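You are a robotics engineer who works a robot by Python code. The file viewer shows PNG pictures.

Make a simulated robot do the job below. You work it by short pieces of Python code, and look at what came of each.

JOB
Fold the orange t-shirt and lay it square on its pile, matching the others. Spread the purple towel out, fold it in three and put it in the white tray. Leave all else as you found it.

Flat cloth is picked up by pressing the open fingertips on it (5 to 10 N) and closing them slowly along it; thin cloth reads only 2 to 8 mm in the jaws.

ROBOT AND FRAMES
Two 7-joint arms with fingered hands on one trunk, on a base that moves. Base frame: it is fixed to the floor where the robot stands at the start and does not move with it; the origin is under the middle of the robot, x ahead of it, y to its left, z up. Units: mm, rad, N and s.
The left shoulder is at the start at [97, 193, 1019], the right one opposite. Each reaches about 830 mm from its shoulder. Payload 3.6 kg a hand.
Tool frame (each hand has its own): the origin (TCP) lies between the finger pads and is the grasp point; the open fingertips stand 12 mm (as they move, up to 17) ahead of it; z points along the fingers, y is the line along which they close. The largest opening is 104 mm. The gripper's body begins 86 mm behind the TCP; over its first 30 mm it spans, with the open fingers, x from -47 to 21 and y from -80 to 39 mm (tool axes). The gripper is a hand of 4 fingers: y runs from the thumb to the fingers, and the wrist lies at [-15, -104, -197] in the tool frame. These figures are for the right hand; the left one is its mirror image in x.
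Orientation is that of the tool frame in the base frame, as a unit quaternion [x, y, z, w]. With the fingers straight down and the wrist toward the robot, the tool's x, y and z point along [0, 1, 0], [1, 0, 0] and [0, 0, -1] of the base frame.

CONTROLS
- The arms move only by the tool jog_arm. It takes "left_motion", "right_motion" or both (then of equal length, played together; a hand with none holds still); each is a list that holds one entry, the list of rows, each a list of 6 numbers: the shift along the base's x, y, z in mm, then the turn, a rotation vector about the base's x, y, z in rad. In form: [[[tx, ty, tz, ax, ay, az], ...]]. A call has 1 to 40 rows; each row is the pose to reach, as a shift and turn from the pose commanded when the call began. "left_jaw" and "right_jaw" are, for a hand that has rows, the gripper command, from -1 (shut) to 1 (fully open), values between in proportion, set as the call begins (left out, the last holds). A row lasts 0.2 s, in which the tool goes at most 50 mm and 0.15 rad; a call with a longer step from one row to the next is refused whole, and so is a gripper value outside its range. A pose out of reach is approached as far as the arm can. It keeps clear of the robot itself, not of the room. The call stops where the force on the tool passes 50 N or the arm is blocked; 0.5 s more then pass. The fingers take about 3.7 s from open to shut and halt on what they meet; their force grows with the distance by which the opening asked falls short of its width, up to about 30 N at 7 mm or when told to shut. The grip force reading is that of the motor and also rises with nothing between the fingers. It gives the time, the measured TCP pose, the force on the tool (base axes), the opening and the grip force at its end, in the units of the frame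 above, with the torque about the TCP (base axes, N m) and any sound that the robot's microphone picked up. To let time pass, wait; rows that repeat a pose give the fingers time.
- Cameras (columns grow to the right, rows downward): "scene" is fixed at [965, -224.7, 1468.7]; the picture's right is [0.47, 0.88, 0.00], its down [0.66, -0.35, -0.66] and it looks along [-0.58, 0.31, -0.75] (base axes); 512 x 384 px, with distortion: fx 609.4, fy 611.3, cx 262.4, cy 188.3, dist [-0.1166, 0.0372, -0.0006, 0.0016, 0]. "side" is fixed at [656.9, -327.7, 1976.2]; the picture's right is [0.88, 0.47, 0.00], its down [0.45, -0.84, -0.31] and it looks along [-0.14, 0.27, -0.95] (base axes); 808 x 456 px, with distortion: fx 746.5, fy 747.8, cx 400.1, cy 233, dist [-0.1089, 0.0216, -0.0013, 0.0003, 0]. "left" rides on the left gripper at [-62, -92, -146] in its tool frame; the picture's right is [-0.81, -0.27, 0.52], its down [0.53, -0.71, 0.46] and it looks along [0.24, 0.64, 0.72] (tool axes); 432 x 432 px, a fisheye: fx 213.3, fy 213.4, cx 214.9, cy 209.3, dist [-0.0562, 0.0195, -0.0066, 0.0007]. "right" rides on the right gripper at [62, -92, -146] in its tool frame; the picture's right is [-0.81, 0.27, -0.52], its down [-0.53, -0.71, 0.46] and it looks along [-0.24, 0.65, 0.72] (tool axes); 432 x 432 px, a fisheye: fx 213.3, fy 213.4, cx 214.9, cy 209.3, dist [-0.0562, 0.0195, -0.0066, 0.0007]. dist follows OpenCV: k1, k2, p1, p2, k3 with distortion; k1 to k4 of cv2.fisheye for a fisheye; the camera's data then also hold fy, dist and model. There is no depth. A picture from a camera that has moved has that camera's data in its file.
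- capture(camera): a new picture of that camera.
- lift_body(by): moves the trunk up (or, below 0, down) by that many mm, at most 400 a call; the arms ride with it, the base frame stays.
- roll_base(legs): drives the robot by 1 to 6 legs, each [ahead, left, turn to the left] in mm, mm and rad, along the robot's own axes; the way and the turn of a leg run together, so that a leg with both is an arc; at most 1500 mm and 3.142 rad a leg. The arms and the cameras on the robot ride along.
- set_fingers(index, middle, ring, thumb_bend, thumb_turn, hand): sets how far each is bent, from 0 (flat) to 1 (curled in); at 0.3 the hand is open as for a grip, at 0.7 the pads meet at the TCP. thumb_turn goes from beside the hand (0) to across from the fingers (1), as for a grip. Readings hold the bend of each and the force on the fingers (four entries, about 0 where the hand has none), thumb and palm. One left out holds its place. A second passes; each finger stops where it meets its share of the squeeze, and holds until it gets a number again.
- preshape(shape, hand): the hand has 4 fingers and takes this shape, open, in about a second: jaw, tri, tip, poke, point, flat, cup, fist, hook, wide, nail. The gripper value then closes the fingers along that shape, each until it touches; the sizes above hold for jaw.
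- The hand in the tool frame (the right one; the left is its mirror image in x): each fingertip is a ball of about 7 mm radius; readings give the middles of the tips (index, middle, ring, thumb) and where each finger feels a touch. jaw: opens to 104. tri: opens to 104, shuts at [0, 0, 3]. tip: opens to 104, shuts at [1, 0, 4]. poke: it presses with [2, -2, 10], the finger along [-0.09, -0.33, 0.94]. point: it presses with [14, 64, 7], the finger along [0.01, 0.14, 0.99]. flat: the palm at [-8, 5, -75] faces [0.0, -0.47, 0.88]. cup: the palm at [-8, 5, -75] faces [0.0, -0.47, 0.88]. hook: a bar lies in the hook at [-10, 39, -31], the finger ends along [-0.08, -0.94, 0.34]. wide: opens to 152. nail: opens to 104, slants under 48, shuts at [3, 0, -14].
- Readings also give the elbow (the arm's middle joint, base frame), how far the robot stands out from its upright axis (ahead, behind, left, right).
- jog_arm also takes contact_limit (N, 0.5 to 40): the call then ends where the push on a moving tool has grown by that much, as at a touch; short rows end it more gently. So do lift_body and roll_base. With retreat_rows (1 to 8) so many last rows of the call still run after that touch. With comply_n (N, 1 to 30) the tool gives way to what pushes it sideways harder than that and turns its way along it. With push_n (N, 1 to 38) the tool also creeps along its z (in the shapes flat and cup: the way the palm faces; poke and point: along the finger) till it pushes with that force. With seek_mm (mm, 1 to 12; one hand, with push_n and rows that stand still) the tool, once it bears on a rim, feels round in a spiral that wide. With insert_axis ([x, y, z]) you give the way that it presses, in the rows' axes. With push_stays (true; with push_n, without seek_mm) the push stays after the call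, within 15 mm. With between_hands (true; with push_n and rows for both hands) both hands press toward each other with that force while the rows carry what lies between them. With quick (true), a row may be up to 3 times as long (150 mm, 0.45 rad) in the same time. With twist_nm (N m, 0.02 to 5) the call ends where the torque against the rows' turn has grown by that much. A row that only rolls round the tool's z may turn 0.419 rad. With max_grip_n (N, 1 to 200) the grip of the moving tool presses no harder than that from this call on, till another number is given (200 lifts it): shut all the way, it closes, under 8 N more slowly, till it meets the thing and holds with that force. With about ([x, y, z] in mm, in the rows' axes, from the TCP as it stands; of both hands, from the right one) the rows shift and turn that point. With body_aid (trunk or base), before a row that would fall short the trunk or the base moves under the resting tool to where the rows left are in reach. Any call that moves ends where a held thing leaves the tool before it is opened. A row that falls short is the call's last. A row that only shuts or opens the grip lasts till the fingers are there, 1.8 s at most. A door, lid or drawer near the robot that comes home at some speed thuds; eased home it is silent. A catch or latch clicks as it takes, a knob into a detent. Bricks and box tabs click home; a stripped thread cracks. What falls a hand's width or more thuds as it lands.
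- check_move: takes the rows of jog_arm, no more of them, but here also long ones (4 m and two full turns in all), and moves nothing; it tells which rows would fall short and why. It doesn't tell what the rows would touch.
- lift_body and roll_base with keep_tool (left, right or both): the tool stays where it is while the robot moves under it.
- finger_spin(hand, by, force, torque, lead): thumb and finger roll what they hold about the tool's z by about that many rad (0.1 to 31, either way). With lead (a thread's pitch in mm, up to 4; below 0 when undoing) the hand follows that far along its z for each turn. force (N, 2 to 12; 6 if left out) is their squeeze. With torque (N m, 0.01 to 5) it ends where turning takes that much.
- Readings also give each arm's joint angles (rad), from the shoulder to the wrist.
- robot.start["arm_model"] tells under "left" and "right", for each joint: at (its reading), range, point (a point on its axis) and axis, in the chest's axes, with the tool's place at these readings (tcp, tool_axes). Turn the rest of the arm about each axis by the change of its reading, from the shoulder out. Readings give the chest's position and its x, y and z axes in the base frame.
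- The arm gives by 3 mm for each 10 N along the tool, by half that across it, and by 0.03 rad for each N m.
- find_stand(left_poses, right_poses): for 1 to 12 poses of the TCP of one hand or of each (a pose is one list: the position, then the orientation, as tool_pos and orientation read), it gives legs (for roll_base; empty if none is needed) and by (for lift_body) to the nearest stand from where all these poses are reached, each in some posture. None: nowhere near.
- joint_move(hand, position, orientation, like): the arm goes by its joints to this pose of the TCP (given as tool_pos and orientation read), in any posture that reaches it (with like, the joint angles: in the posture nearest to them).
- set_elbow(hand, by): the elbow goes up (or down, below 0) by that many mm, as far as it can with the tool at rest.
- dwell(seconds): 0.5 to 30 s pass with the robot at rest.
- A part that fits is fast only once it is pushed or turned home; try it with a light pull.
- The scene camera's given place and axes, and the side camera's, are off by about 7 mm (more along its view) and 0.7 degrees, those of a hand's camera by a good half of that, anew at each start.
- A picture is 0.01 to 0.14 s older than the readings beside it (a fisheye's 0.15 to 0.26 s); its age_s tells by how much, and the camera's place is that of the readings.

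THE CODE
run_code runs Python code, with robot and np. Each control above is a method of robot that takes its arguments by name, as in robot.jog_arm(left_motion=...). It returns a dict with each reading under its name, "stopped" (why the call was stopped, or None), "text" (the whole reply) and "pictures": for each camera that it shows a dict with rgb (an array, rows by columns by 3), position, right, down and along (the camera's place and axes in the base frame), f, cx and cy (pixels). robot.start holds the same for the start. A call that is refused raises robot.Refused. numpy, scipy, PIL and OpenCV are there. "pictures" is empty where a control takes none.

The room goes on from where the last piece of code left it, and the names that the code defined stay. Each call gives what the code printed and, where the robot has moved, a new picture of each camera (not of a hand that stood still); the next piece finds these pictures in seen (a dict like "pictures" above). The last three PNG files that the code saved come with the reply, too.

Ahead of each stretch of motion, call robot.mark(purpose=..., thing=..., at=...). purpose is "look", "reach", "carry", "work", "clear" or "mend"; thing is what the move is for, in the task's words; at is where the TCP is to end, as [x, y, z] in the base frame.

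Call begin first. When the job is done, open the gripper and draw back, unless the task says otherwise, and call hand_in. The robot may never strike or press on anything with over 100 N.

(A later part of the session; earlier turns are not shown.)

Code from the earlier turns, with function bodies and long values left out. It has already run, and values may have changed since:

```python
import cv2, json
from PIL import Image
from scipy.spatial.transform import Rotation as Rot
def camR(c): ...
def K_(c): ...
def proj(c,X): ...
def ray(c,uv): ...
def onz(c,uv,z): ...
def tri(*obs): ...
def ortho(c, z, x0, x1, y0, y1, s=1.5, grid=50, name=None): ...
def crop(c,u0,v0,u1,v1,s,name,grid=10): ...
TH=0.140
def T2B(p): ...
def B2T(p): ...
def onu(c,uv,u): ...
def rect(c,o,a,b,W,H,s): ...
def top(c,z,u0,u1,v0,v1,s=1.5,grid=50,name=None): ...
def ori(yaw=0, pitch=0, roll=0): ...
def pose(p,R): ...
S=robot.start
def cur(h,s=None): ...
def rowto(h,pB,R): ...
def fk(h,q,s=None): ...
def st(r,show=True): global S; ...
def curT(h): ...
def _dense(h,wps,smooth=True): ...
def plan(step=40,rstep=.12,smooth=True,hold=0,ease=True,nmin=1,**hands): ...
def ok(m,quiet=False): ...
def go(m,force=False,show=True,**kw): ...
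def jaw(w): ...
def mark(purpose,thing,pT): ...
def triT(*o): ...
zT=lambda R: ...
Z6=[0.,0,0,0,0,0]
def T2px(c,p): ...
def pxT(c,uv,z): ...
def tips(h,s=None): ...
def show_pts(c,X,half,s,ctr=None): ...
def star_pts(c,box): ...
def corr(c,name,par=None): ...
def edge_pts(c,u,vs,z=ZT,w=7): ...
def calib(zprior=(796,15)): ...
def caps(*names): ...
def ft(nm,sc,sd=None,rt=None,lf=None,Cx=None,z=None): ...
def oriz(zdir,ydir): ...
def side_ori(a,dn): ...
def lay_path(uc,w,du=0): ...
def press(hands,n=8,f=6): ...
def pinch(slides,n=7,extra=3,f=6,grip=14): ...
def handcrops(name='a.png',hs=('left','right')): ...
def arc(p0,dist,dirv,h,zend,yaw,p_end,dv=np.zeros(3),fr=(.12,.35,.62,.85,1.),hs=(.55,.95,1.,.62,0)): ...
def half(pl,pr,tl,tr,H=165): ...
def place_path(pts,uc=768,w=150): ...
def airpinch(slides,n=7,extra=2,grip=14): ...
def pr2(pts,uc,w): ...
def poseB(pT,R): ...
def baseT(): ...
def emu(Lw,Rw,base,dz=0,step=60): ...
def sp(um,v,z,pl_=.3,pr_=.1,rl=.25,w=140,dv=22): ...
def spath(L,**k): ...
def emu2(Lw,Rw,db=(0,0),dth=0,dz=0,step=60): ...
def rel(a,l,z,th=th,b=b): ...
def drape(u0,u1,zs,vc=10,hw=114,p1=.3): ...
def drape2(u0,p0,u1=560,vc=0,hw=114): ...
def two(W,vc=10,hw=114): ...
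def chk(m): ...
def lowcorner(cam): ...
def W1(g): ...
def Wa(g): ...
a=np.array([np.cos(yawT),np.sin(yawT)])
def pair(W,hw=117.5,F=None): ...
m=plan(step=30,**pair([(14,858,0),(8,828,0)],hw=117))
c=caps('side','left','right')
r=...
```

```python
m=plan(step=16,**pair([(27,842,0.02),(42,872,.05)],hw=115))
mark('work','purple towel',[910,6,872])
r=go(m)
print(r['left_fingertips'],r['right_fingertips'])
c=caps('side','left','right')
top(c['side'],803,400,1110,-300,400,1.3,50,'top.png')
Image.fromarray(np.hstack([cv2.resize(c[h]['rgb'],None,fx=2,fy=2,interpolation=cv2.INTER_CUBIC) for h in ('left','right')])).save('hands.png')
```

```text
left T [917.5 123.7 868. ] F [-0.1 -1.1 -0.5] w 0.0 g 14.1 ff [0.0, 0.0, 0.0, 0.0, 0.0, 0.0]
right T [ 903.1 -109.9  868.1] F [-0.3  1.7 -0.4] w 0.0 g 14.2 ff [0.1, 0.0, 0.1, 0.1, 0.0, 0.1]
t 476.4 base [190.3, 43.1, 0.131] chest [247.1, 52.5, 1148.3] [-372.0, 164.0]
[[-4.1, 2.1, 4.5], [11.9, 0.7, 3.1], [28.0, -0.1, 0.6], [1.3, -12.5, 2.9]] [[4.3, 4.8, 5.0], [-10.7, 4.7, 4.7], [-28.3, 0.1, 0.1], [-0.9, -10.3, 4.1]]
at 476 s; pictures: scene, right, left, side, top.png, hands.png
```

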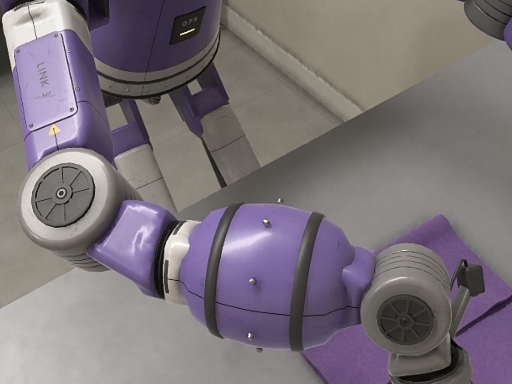

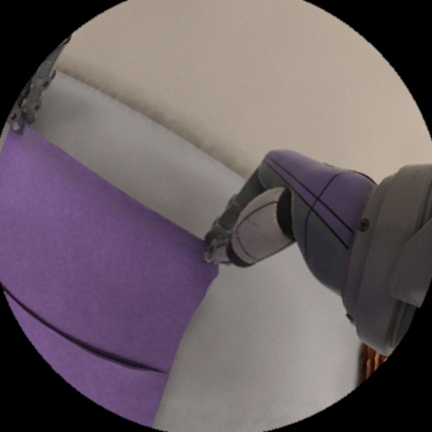

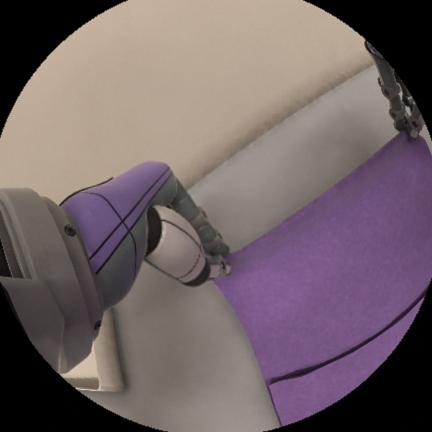

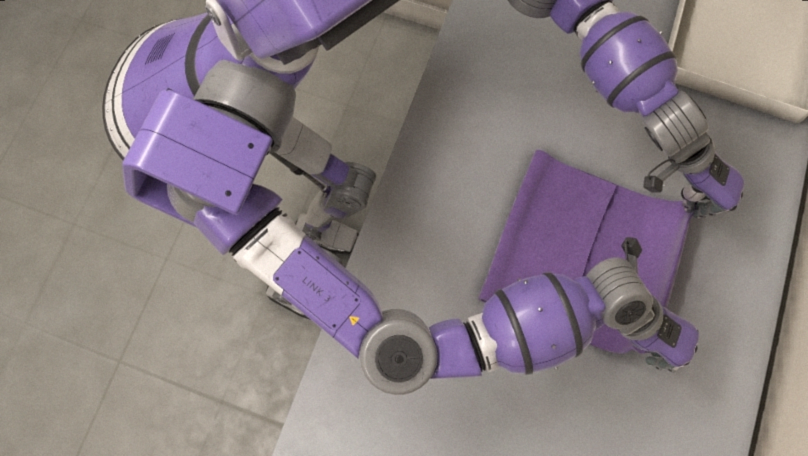

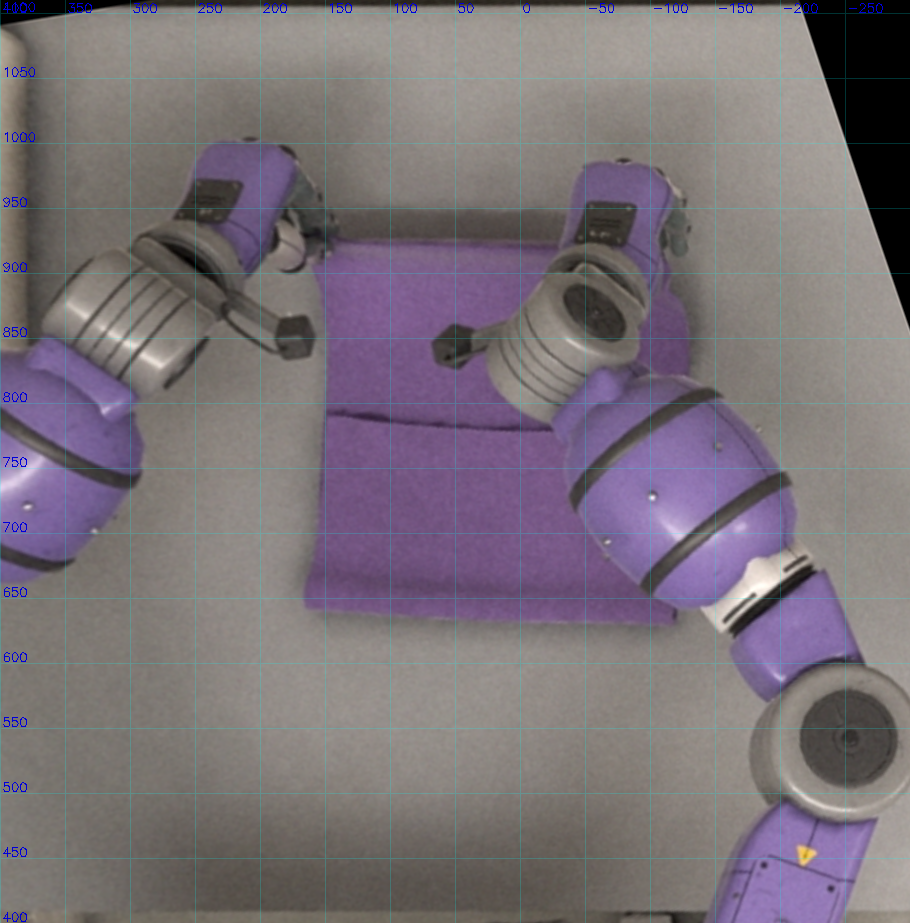

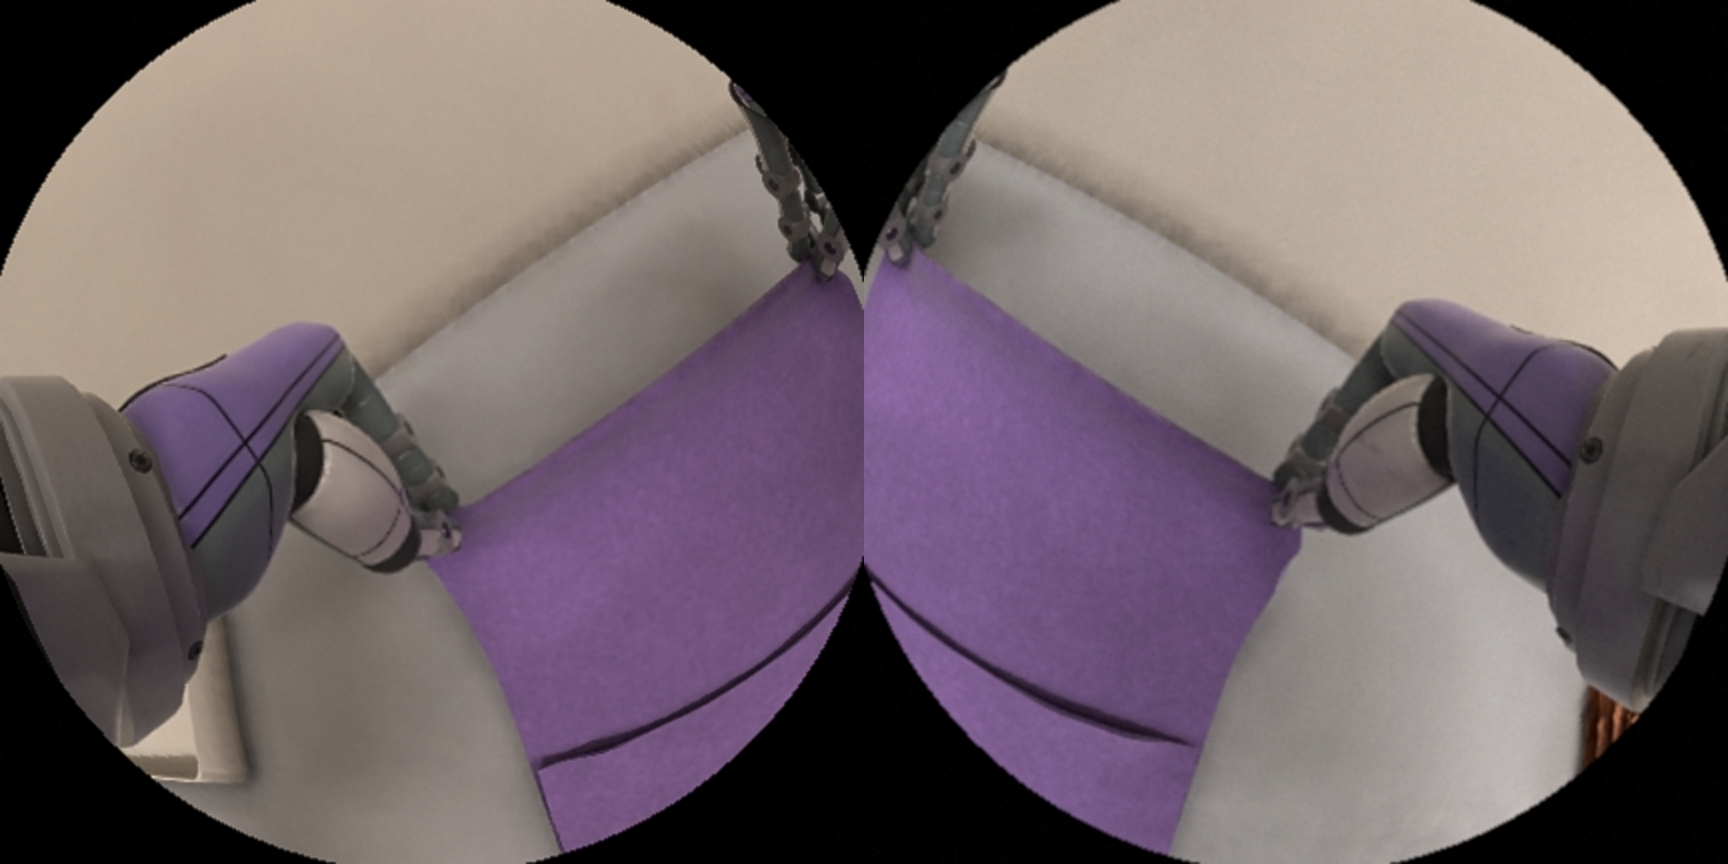

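```python
Fc=np.array([952.5,2.])
m=plan(step=24,**pair([(85,908,.1),(160,922,.2),(235,900,.33),(280,862,.42)],hw=115))
mark('work','purple towel',[673,19,862])
r=go(m)
print(r['left_fingertips'],r['right_fingertips'])
c=caps('side','left','right')
top(c['side'],810,500,1000,-250,300,1.8,50,'top.png')
Image.fromarray(np.hstack([cv2.resize(c[h]['rgb'],None,fx=2,fy=2,interpolation=cv2.INTER_CUBIC) for h in ('left','right')])).save('hands.png')
```

```text
left T [679.9 133.3 861.7] F [ 0.2 -0.   0. ] w 0.0 g 14.0 ff [0.1, 0.0, 0.0, 0.0, 0.1, 0.1]
right T [666.6 -96.  861.1] F [-0.3  0.5 -0.3] w 0.0 g 14.6 ff [0.0, 0.1, 0.1, 0.1, 0.1, 0.0]
t 479.4 base [190.3, 43.1, 0.131] chest [247.1, 52.3, 1148.5] [-372.0, 164.0]
[[-4.1, 2.1, 4.5], [11.9, 0.7, 3.1], [28.0, -0.1, 0.6], [2.6, -12.8, 2.7]] [[7.6, 5.4, 5.4], [-11.0, 2.9, 4.4], [-28.3, 0.1, 0.1], [2.2, -9.4, 3.8]]
at 480 s; pictures: scene, right, left, side, top.png, hands.png
```

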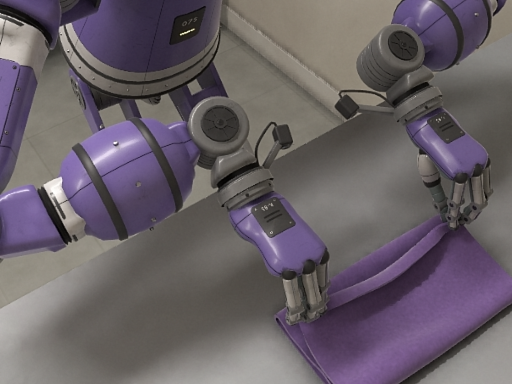

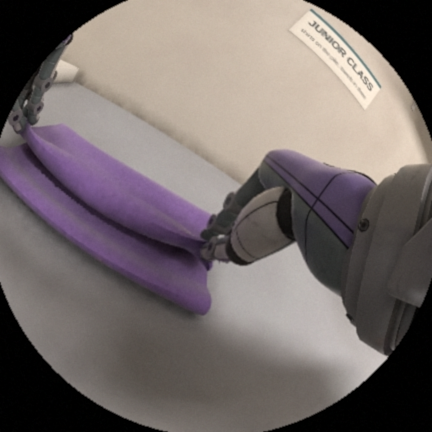

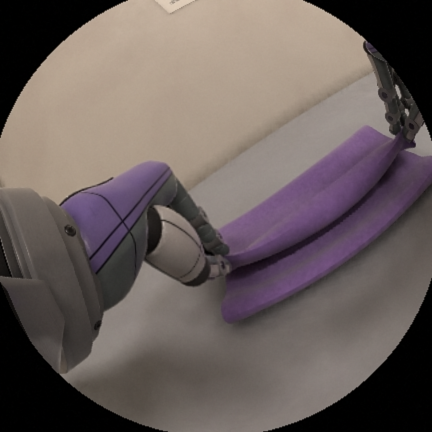

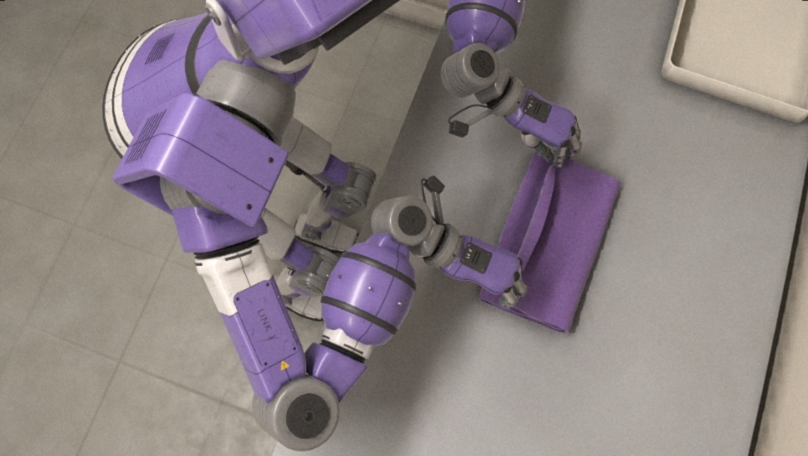

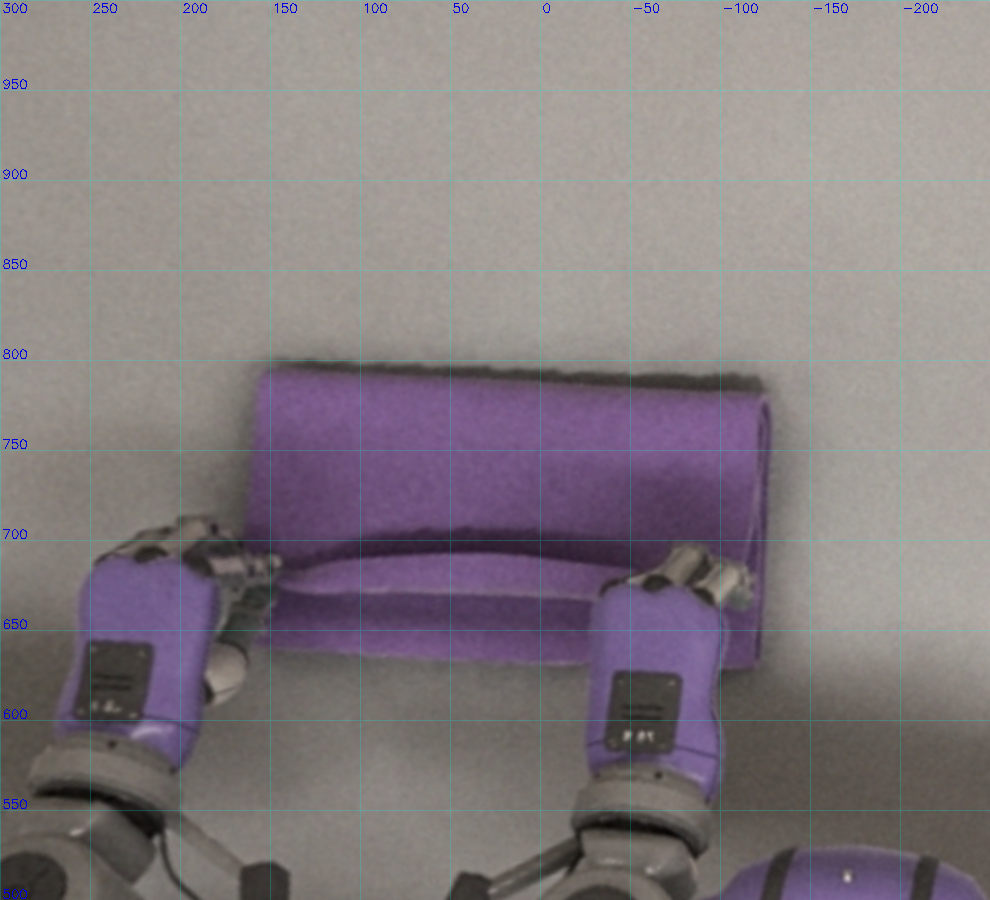

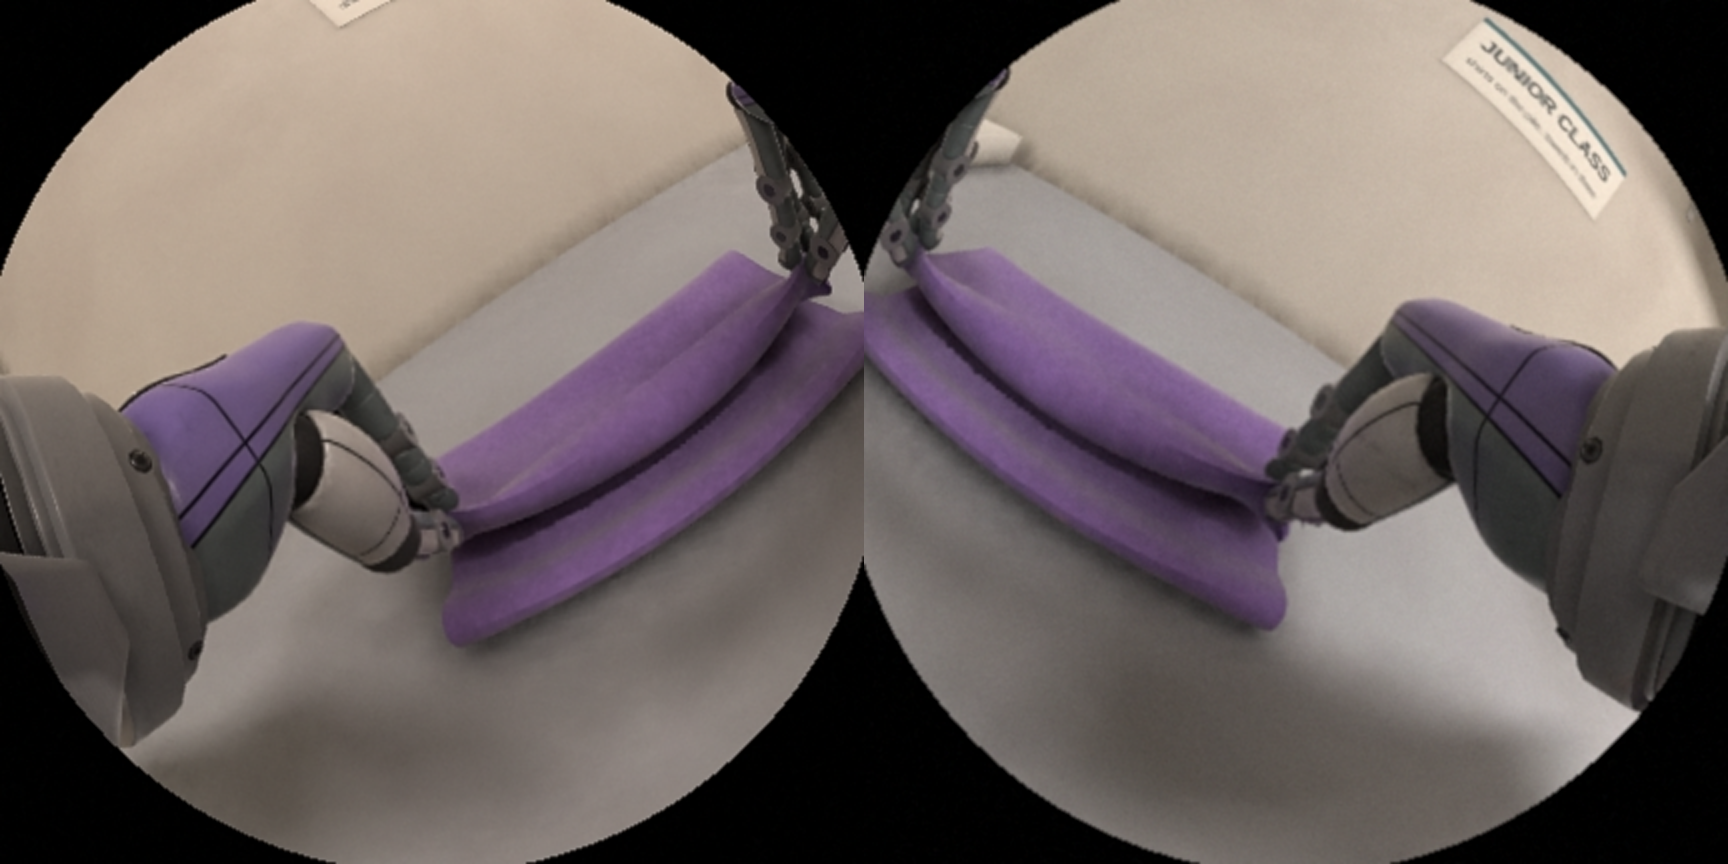

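```python
for p in (.62,.55,.48):
    m=plan(step=14,**pair([(300,840,p)],hw=114)); t=chk(m); print(p,t)
    if t=='ok': break
mark('work','purple towel',[653,20,840])
r=go(m)
c=caps('side','left','right','scene')
top(c['side'],810,500,1000,-250,300,1.8,50,'top.png')
Image.fromarray(np.hstack([cv2.resize(c[h]['rgb'],None,fx=2,fy=2,interpolation=cv2.INTER_CUBIC) for h in ('left','right')])).save('hands.png')
```

```text
0.62 ok
left T [660.1 134.4 839.9] F [ 0.1 -0.   0. ] w 0.0 g 14.1 ff [0.0, 0.0, 0.0, 0.1, 0.1, 0.0]
right T [645.9 -93.5 840. ] F [-0.4  0.3 -0.4] w 0.0 g 13.8 ff [0.1, 0.0, 0.0, 0.0, 0.0, 0.0]
t 480.8 base [190.4, 43.1, 0.131] chest [247.1, 52.4, 1148.5] [-372.0, 164.0]
at 481 s; pictures: scene, right, left, side, top.png, hands.png
```

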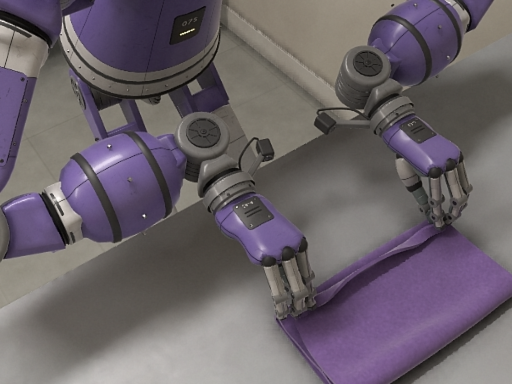

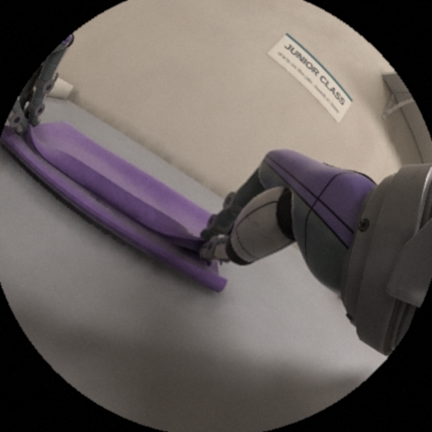

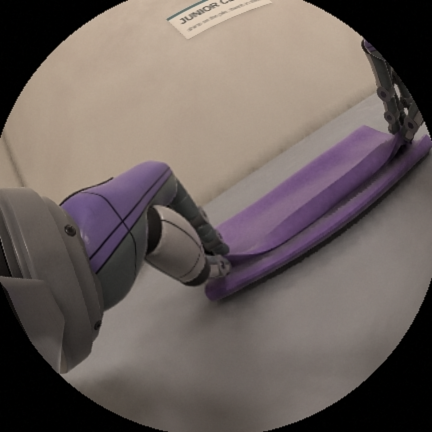

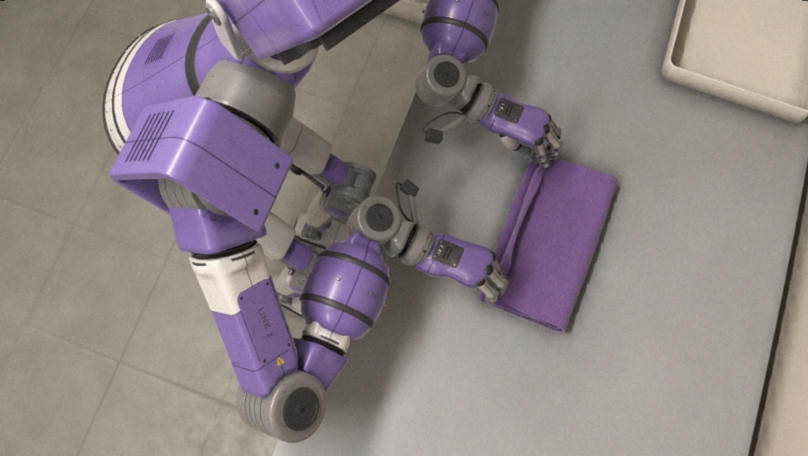

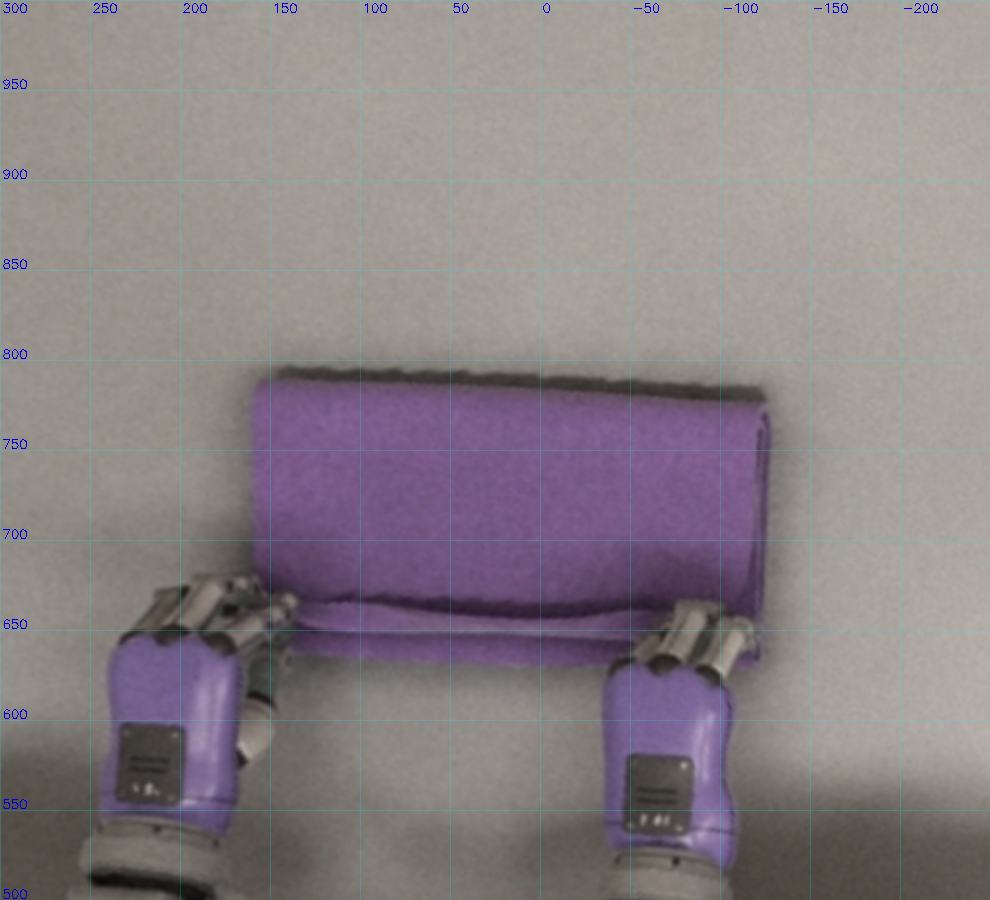

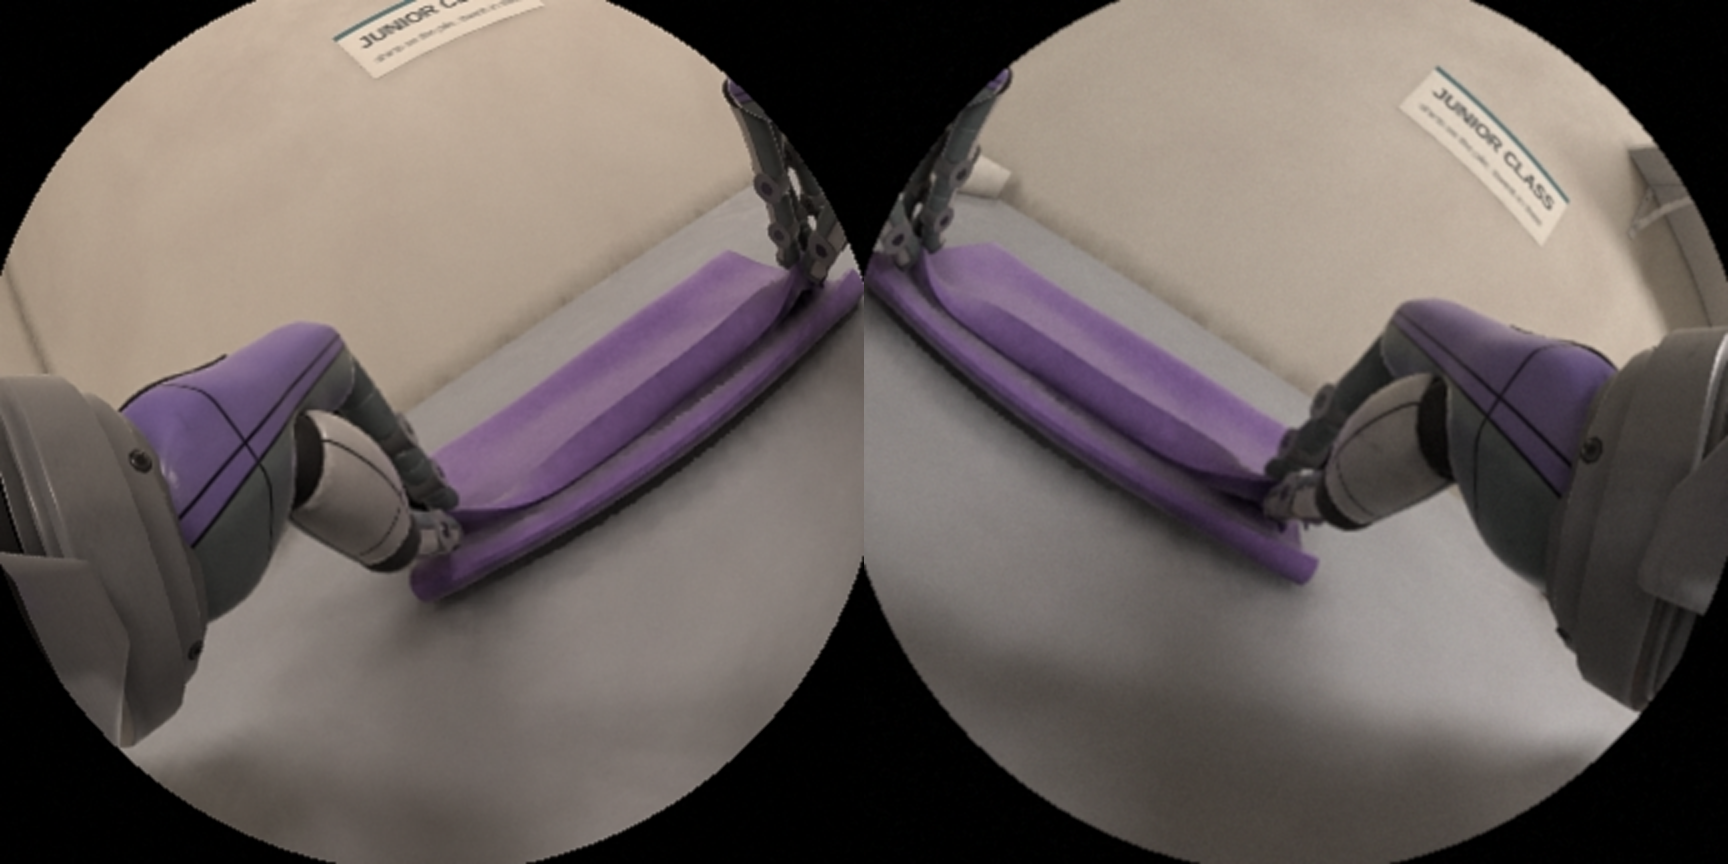

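```python
mark('clear','purple towel',[648,20,880])
r=st(robot.jog_arm(left_motion=[[Z6]],right_motion=[[Z6]],left_jaw=jaw(40),right_jaw=jaw(40)))
print(r['left_fingertips'],r['right_fingertips'])
if r['left_gripper_force']<3 and r['right_gripper_force']<3:
    m=plan(step=22,**pair([(304,862,.5),(300,880,.25)],hw=112))
    r=go(m)
c=caps('side','left','right','scene')
top(c['side'],815,500,1000,-250,300,1.8,50,'top.png')
Image.fromarray(np.hstack([cv2.resize(c[h]['rgb'],None,fx=2,fy=2,interpolation=cv2.INTER_CUBIC) for h in ('left','right')])).save('hands.png')
```

```text
left T [660.1 134.1 839.9] F [0.2 0.2 0. ] w 40.0 g 0.0 ff [0.1, 0.0, 0.0, 0.0, 0.0, 0.1]
right T [646.1 -93.5 840.6] F [-0.5  0.2 -0.3] w 39.3 g 0.1 ff [0.0, 0.0, 0.0, 0.1, 0.0, 0.0]
t 482.1 base [190.3, 43.1, 0.131] chest [247.0, 52.4, 1148.5] [-372.0, 164.0]
[[-6.4, 27.5, 3.8], [11.8, 27.2, 3.9], [27.1, 28.6, -0.7], [0.5, -27.3, 3.4]] [[6.3, 27.0, 3.9], [-10.9, 26.7, 4.3], [-27.6, 27.1, 0.1], [0.4, -28.0, 2.8]]
left T [659.5 132.  880.1] F [ 0.   0.  -0.3] w 40.2 g 0.1 ff [0.1, 0.1, 0.0, 0.1, 0.0, 0.0]
right T [646.5 -92.5 879.7] F [-0.8  0.4  0. ] w 39.3 g 0.1 ff [0.0, 0.0, 0.1, 0.0, 0.0, 0.0]
t 483.5 base [190.3, 43.1, 0.131] chest [246.9, 52.4, 1148.4] [-372.0, 164.0]
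at 483 s; pictures: scene, right, left, side, top.png, hands.png
```

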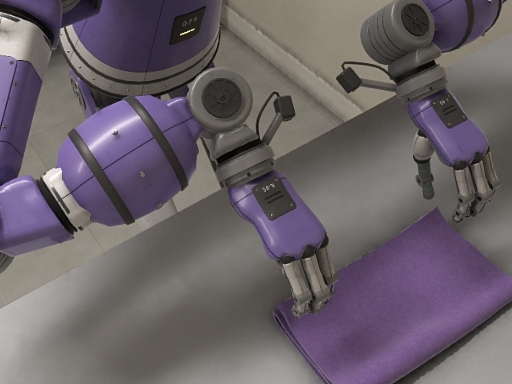

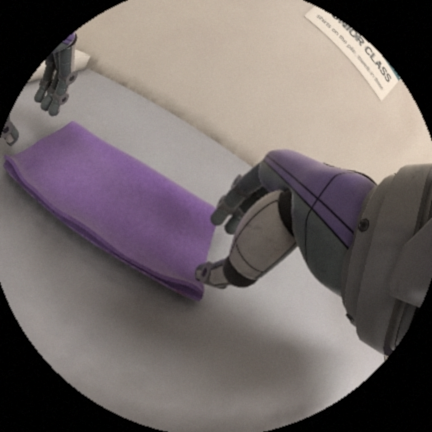

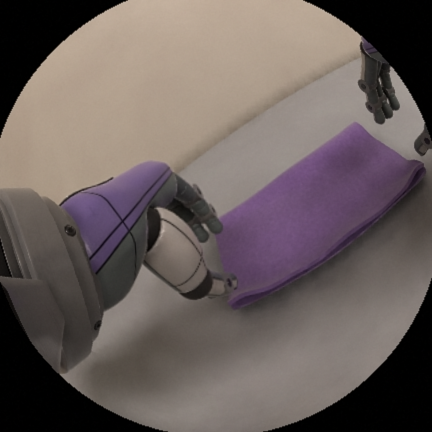

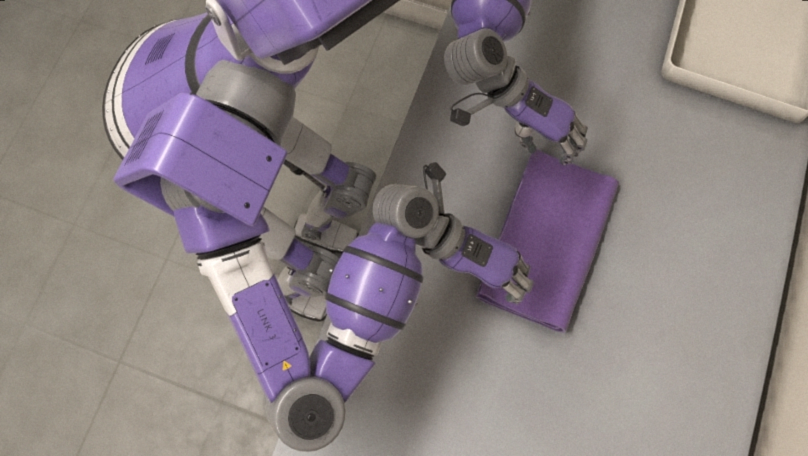

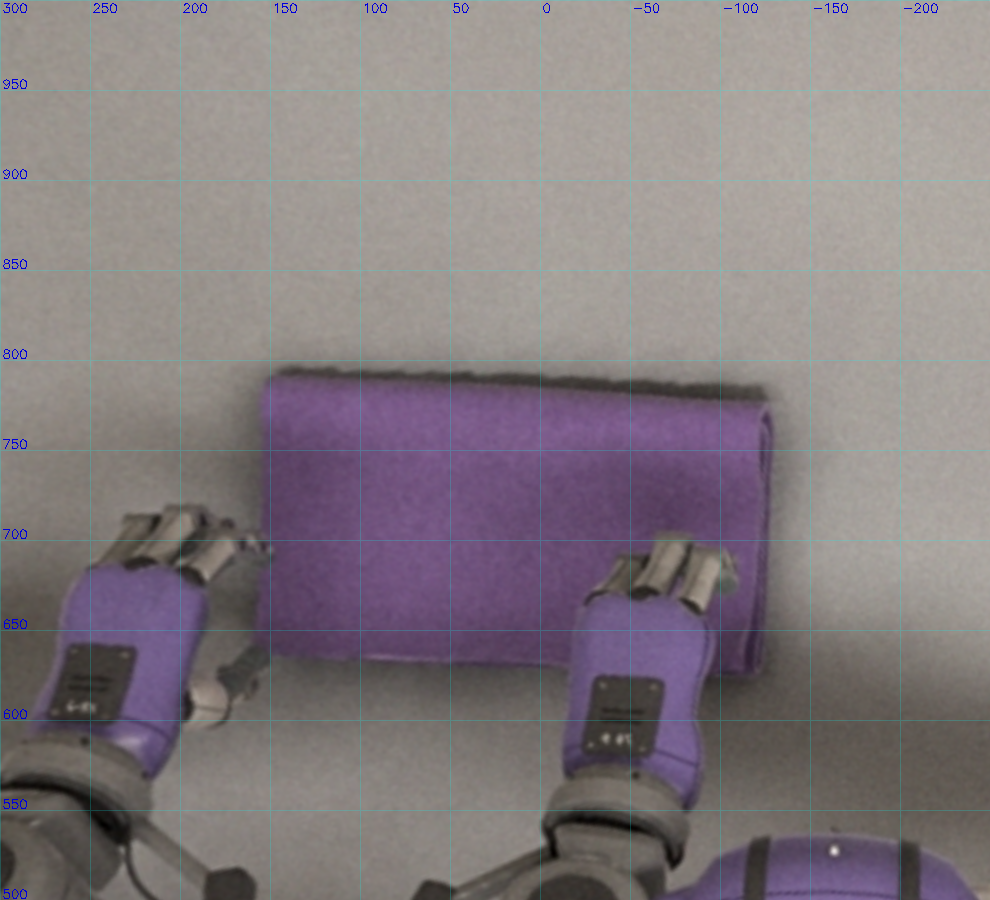

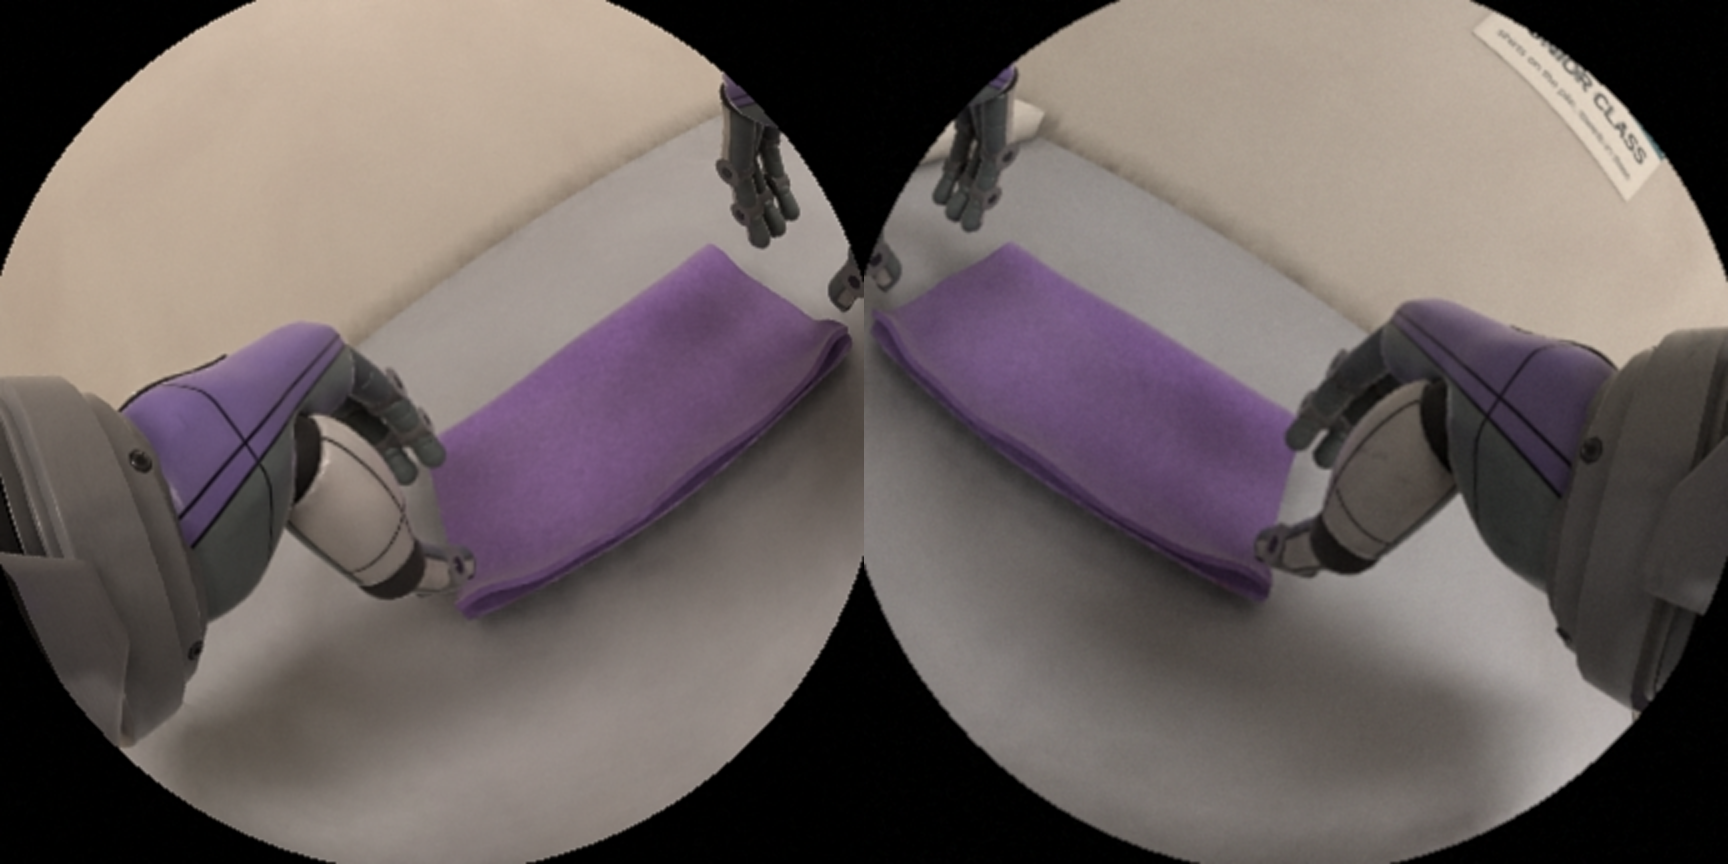

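```python
print(baseT(),S['robot x, y, heading'])
b0=baseT(); th0=S['robot x, y, heading'][2]-TH
def trayW(vc=556,hw=98,yl=0,yr=0,uend=912):
    W=[(uend+10,1020,.35),(uend+110,1000,.5),(uend+118,950,.5),(uend+60,885,.4),(uend,835,.25)]
    return [([u,vc+hw,z],ori(yl,p)) for u,z,p in W],[([u,vc-hw,z],ori(yr,p)) for u,z,p in W]
for bv in (220,280,340):
    for dth in (0,.2,.4):
        for yl,yr in ((0,0),(0.,.3)):
            Lw,Rw=trayW(yl=yl,yr=yr)
            print(bv,dth,yl,yr,emu2(Lw,Rw,db=(195-b0[0],bv-b0[1]),dth=dth-th0)[:110])
```

```text
[194.45241232  16.12325472   0.        ] [190.3, 43.1, 0.131]
220 0 0 0 left hand would fall short: row 11, 12, 13 (row 11: the arm is stretched; short by 35.0 mm and 0.052 rad; anot
220 0 0.0 0.3 left hand would fall short: row 11, 12, 13 (row 11: the arm is stretched; short by 35.0 mm and 0.052 rad; anot
220 0.2 0 0 left hand would fall short: row 9, 10, 11, 12, 13 (row 9: the arm is stretched; short by 34.0 mm and 0.035 rad
220 0.2 0.0 0.3 left hand would fall short: row 9, 10, 11, 12, 13 (row 9: the arm is stretched; short by 34.0 mm and 0.035 rad
220 0.4 0 0 left hand would fall short: row 8, 9, 10, 11, 12, 13, 14 (row 8: the arm is stretched; short by 25.0 mm and 0.
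220 0.4 0.0 0.3 left hand would fall short: row 8, 9, 10, 11, 12, 13, 14 (row 8: the arm is stretched; short by 25.0 mm and 0.
280 0 0 0 left hand would fall short: row 11 (row 11: the arm is stretched; short by 37.0 mm and 0.017 rad; another post
280 0 0.0 0.3 left hand would fall short: row 11 (row 11: the arm is stretched; short by 37.0 mm and 0.017 rad; another post
280 0.2 0 0 left hand would fall short: row 9, 10, 11 (row 9: the arm is stretched; short by 52.0 mm and 0.07 rad; another
280 0.2 0.0 0.3 left hand would fall short: row 9, 10, 11 (row 9: the arm is stretched; short by 52.0 mm and 0.07 rad; another
280 0.4 0 0 left hand would fall short: row 8, 9, 10, 11, 12, 13 (row 8: the arm is stretched; short by 46.0 mm and 0.052 
280 0.4 0.0 0.3 left hand would fall short: row 8, 9, 10, 11, 12, 13 (row 8: the arm is stretched; short by 46.0 mm and 0.052 
340 0 0 0 right hand would fall short: row 9, 10, 11, 12, 13 (row 9: joint 2 at its end (1 is at the shoulder); short by
340 0 0.0 0.3 right hand would fall short: row 9, 10, 11, 12 (row 9: the arm is stretched; short by 7.0 mm and 0.0 rad; anot
340 0.2 0 0 left hand would fall short: row 9, 10, 11 (row 9: the arm is stretched; short by 34.0 mm and 0.052 rad; anothe
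340 0.2 0.0 0.3 left hand would fall short: row 9, 10, 11 (row 9: the arm is stretched; short by 34.0 mm and 0.052 rad; anothe
340 0.4 0 0 left hand would fall short: row 8, 9, 10, 11, 12 (row 8: the arm is stretched; short by 30.0 mm and 0.035 rad;
340 0.4 0.0 0.3 left hand would fall short: row 8, 9, 10, 11, 12 (row 8: the arm is stretched; short by 30.0 mm and 0.035 rad;
at 483 s; pictures: scene, side
```

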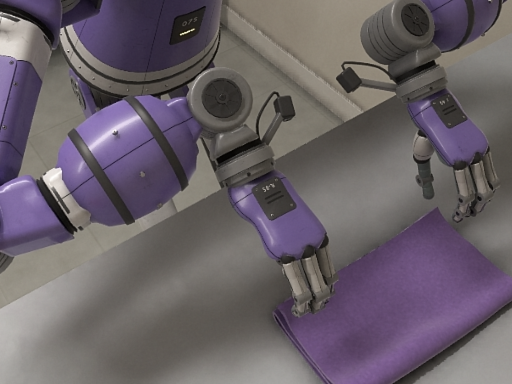

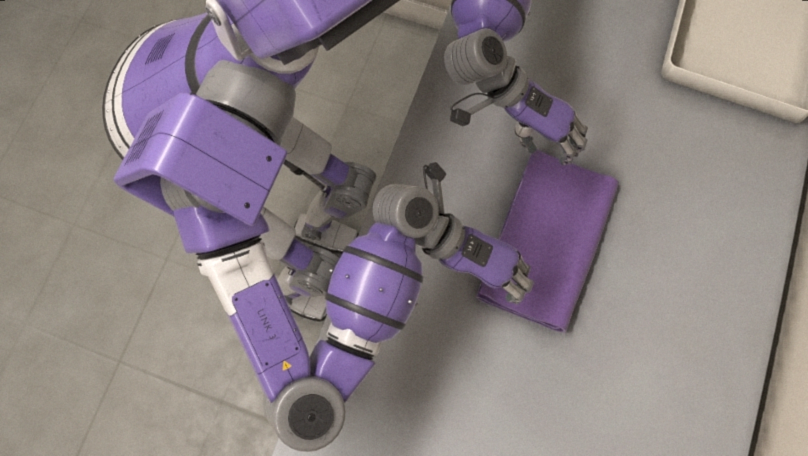

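```python
print(S['stands out'],B2T(S['left_elbow']))
def trayW(vc=556,hw=98,yl=0,yr=0,uend=900,pf=.9,pe=.3):
    W=[(uend+10,1020,.45),(uend+105,1000,pf),(uend+112,950,pf),(uend+58,888,(pf+pe)/2),(uend,835,pe)]
    return [([u,vc+hw,z],ori(yl,p)) for u,z,p in W],[([u,vc-hw,z],ori(yr,p)) for u,z,p in W]
def emu3(Lw,Rw,db,dth):
    Rz=Rot.from_euler('z',-dth).as_matrix(); b=baseT(); nb=b+[db[0],db[1],0]
    f=lambda p,R:(Rz@(np.array(p,float)-nb)+b, Rz@R)
    m=plan(step=60,rstep=.4,left=[f(*w) for w in Lw],right=[f(*w) for w in Rw])
    t=robot.check_move(**m)['text']
    import re
    return 'ok' if t.startswith('every row') else str(len(m['left_motion'][0]))+' '+' | '.join(re.sub(r' hand would fall short| \(1 is at the shoulder\)','',l)[:85] for l in t.split('\n') if 'short' in l)
for bv in (230,270):
    for dth in (0,.15,.3):
        for pf,yl,yr in ((.8,0,0),(.8,.1,.3),(1.,.1,.3)):
            Lw,Rw=trayW(yl=yl,yr=yr,pf=pf)
            print(bv,dth,pf,yl,yr,emu3(Lw,Rw,(198-b0[0],bv-b0[1]),dth-th0))
```

```text
[520.0, 270.0, 490.0, 470.0] [ 462.03663494  440.8391407  1046.        ]
230 0 0.8 0 0 15 right: row 9, 10, 11, 12, 13, 14, 15 (row 9: joint 2 at its end; short by 37.0 mm and
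230 0 0.8 0.1 0.3 15 right: row 10, 11, 12, 13, 14, 15 (row 10: the arm would meet the robot's body; short
230 0 1.0 0.1 0.3 15 right: row 10, 11, 12, 13, 14, 15 (row 10: joint 2 at its end; short by 19.0 mm and 0
230 0.15 0.8 0 0 14 left: row 10, 11 (row 10: the arm is stretched; short by 8.0 mm and 0.017 rad; anothe | right: row 9, 10, 11, 12, 13, 14 (row 9: joint 2 at its end; short by 11.0 mm and 0.0
230 0.15 0.8 0.1 0.3 14 left: row 11 (row 11: the arm is stretched; short by 14.0 mm and 0.017 rad; another p | right: row 10, 11, 12 (row 10: the arm is stretched; short by 13.0 mm and 0.035 rad; 
230 0.15 1.0 0.1 0.3 14 left: row 11 (row 11: the arm is stretched; short by 10.0 mm and 0.017 rad; another p | right: row 10, 11, 12 (row 10: the arm is stretched; short by 10.0 mm and 0.052 rad; 
230 0.3 0.8 0 0 13 left: row 9, 10, 11, 12 (row 9: the arm is stretched; short by 42.0 mm and 0.157 rad; | right: row 10 (row 10: the arm is stretched; short by 58.0 mm and 0.07 rad; another p
230 0.3 0.8 0.1 0.3 13 left: row 9, 10, 11 (row 9: the arm is stretched; short by 28.0 mm and 0.105 rad; ano
230 0.3 1.0 0.1 0.3 13 left: row 9, 10, 11 (row 9: the arm is stretched; short by 21.0 mm and 0.122 rad; ano
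270 0 0.8 0 0 14 right: row 9, 10, 11, 12, 13, 14 (row 9: joint 2 at its end; short by 29.0 mm and 0.0
270 0 0.8 0.1 0.3 14 right: row 10, 11, 12 (row 10: joint 2 at its end; short by 26.0 mm and 0.087 rad; th
270 0 1.0 0.1 0.3 14 right: row 10, 11, 12 (row 10: joint 2 at its end; short by 18.0 mm and 0.087 rad; th
270 0.15 0.8 0 0 13 right: row 9, 10, 11 (row 9: joint 2 at its end; short by 10.0 mm and 0.035 rad; anot
270 0.15 0.8 0.1 0.3 ok
270 0.15 1.0 0.1 0.3 ok
270 0.3 0.8 0 0 13 left: row 9, 10, 11 (row 9: the arm is stretched; short by 23.0 mm and 0.07 rad; anot
270 0.3 0.8 0.1 0.3 13 left: row 9, 10, 11 (row 9: the arm is stretched; short by 16.0 mm and 0.052 rad; ano
270 0.3 1.0 0.1 0.3 13 left: row 9, 10, 11 (row 9: the arm is stretched; short by 9.0 mm and 0.052 rad; anot
at 483 s; pictures: scene, side
```

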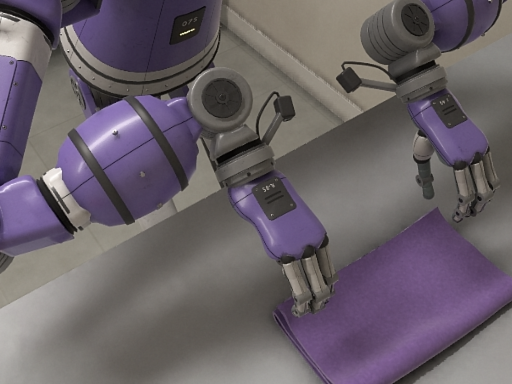

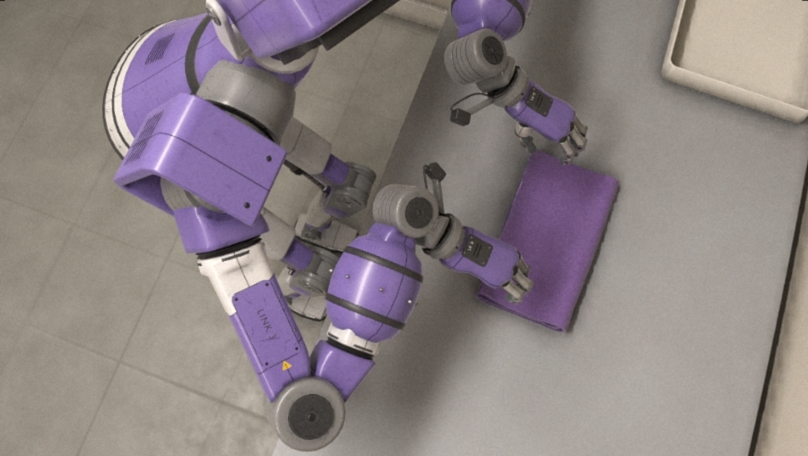

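```python
am=robot.start['arm_model']['left']
print(am if len(str(am))<1500 else str(am)[:1500])
print(S['chest position'],S['chest axes'],S['left_joint angles'],S['left_elbow'],S['left_tool_pos'])
```

```text
{'at': [2.45777, 0.75014, -1.21684, 1.83312, 1.30376, -1.71007, 1.01299], 'range': [[-1.15192, 2.96706], [-0.40143, 2.56563], [-2.56563, 2.56563], [0.03491, 2.51327], [-2.86234, 2.86234], [-2.00713, 2.00713], [-3.00197, 3.00197]], 'point': [[20.0, 124.6, 0.0], [20.0, 192.6, 0.0], [63.3, 256.4, 53.1], [168.1, 385.3, 197.8], [183.2, 321.9, 269.2], [185.3, 157.5, 375.6], [238.2, 157.5, 360.5]], 'axis': [[0.0, -1.0, 0.0], [-0.7752, 0.0, 0.6317], [-0.4622, -0.6817, -0.5672], [0.8764, -0.2536, -0.4094], [-0.0107, 0.8396, -0.5431], [-0.2332, -0.5303, -0.8151], [-0.9615, 0.0002, 0.2749]], 'slides': [False, False, False, False, False, False, False], 'tcp': [387.5, 142.4, 281.1], 'tool_axes': [[-0.0001, 1.0, -0.0012], [0.7982, 0.0008, 0.6024], [0.6024, -0.0009, -0.7982]]}
[246.9, 52.4, 1148.4] [[0.8561, 0.112, -0.5045], [-0.1297, 0.9915, -0.0001], [0.5002, 0.0655, 0.8634]] [1.63, 0.932, -1.459, 2.436, 0.304, -1.485, 1.456] [396.0, 501.0, 1046.0] [634.6, 222.7, 880.1]
at 483 s; pictures: none, as the robot has not moved
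```

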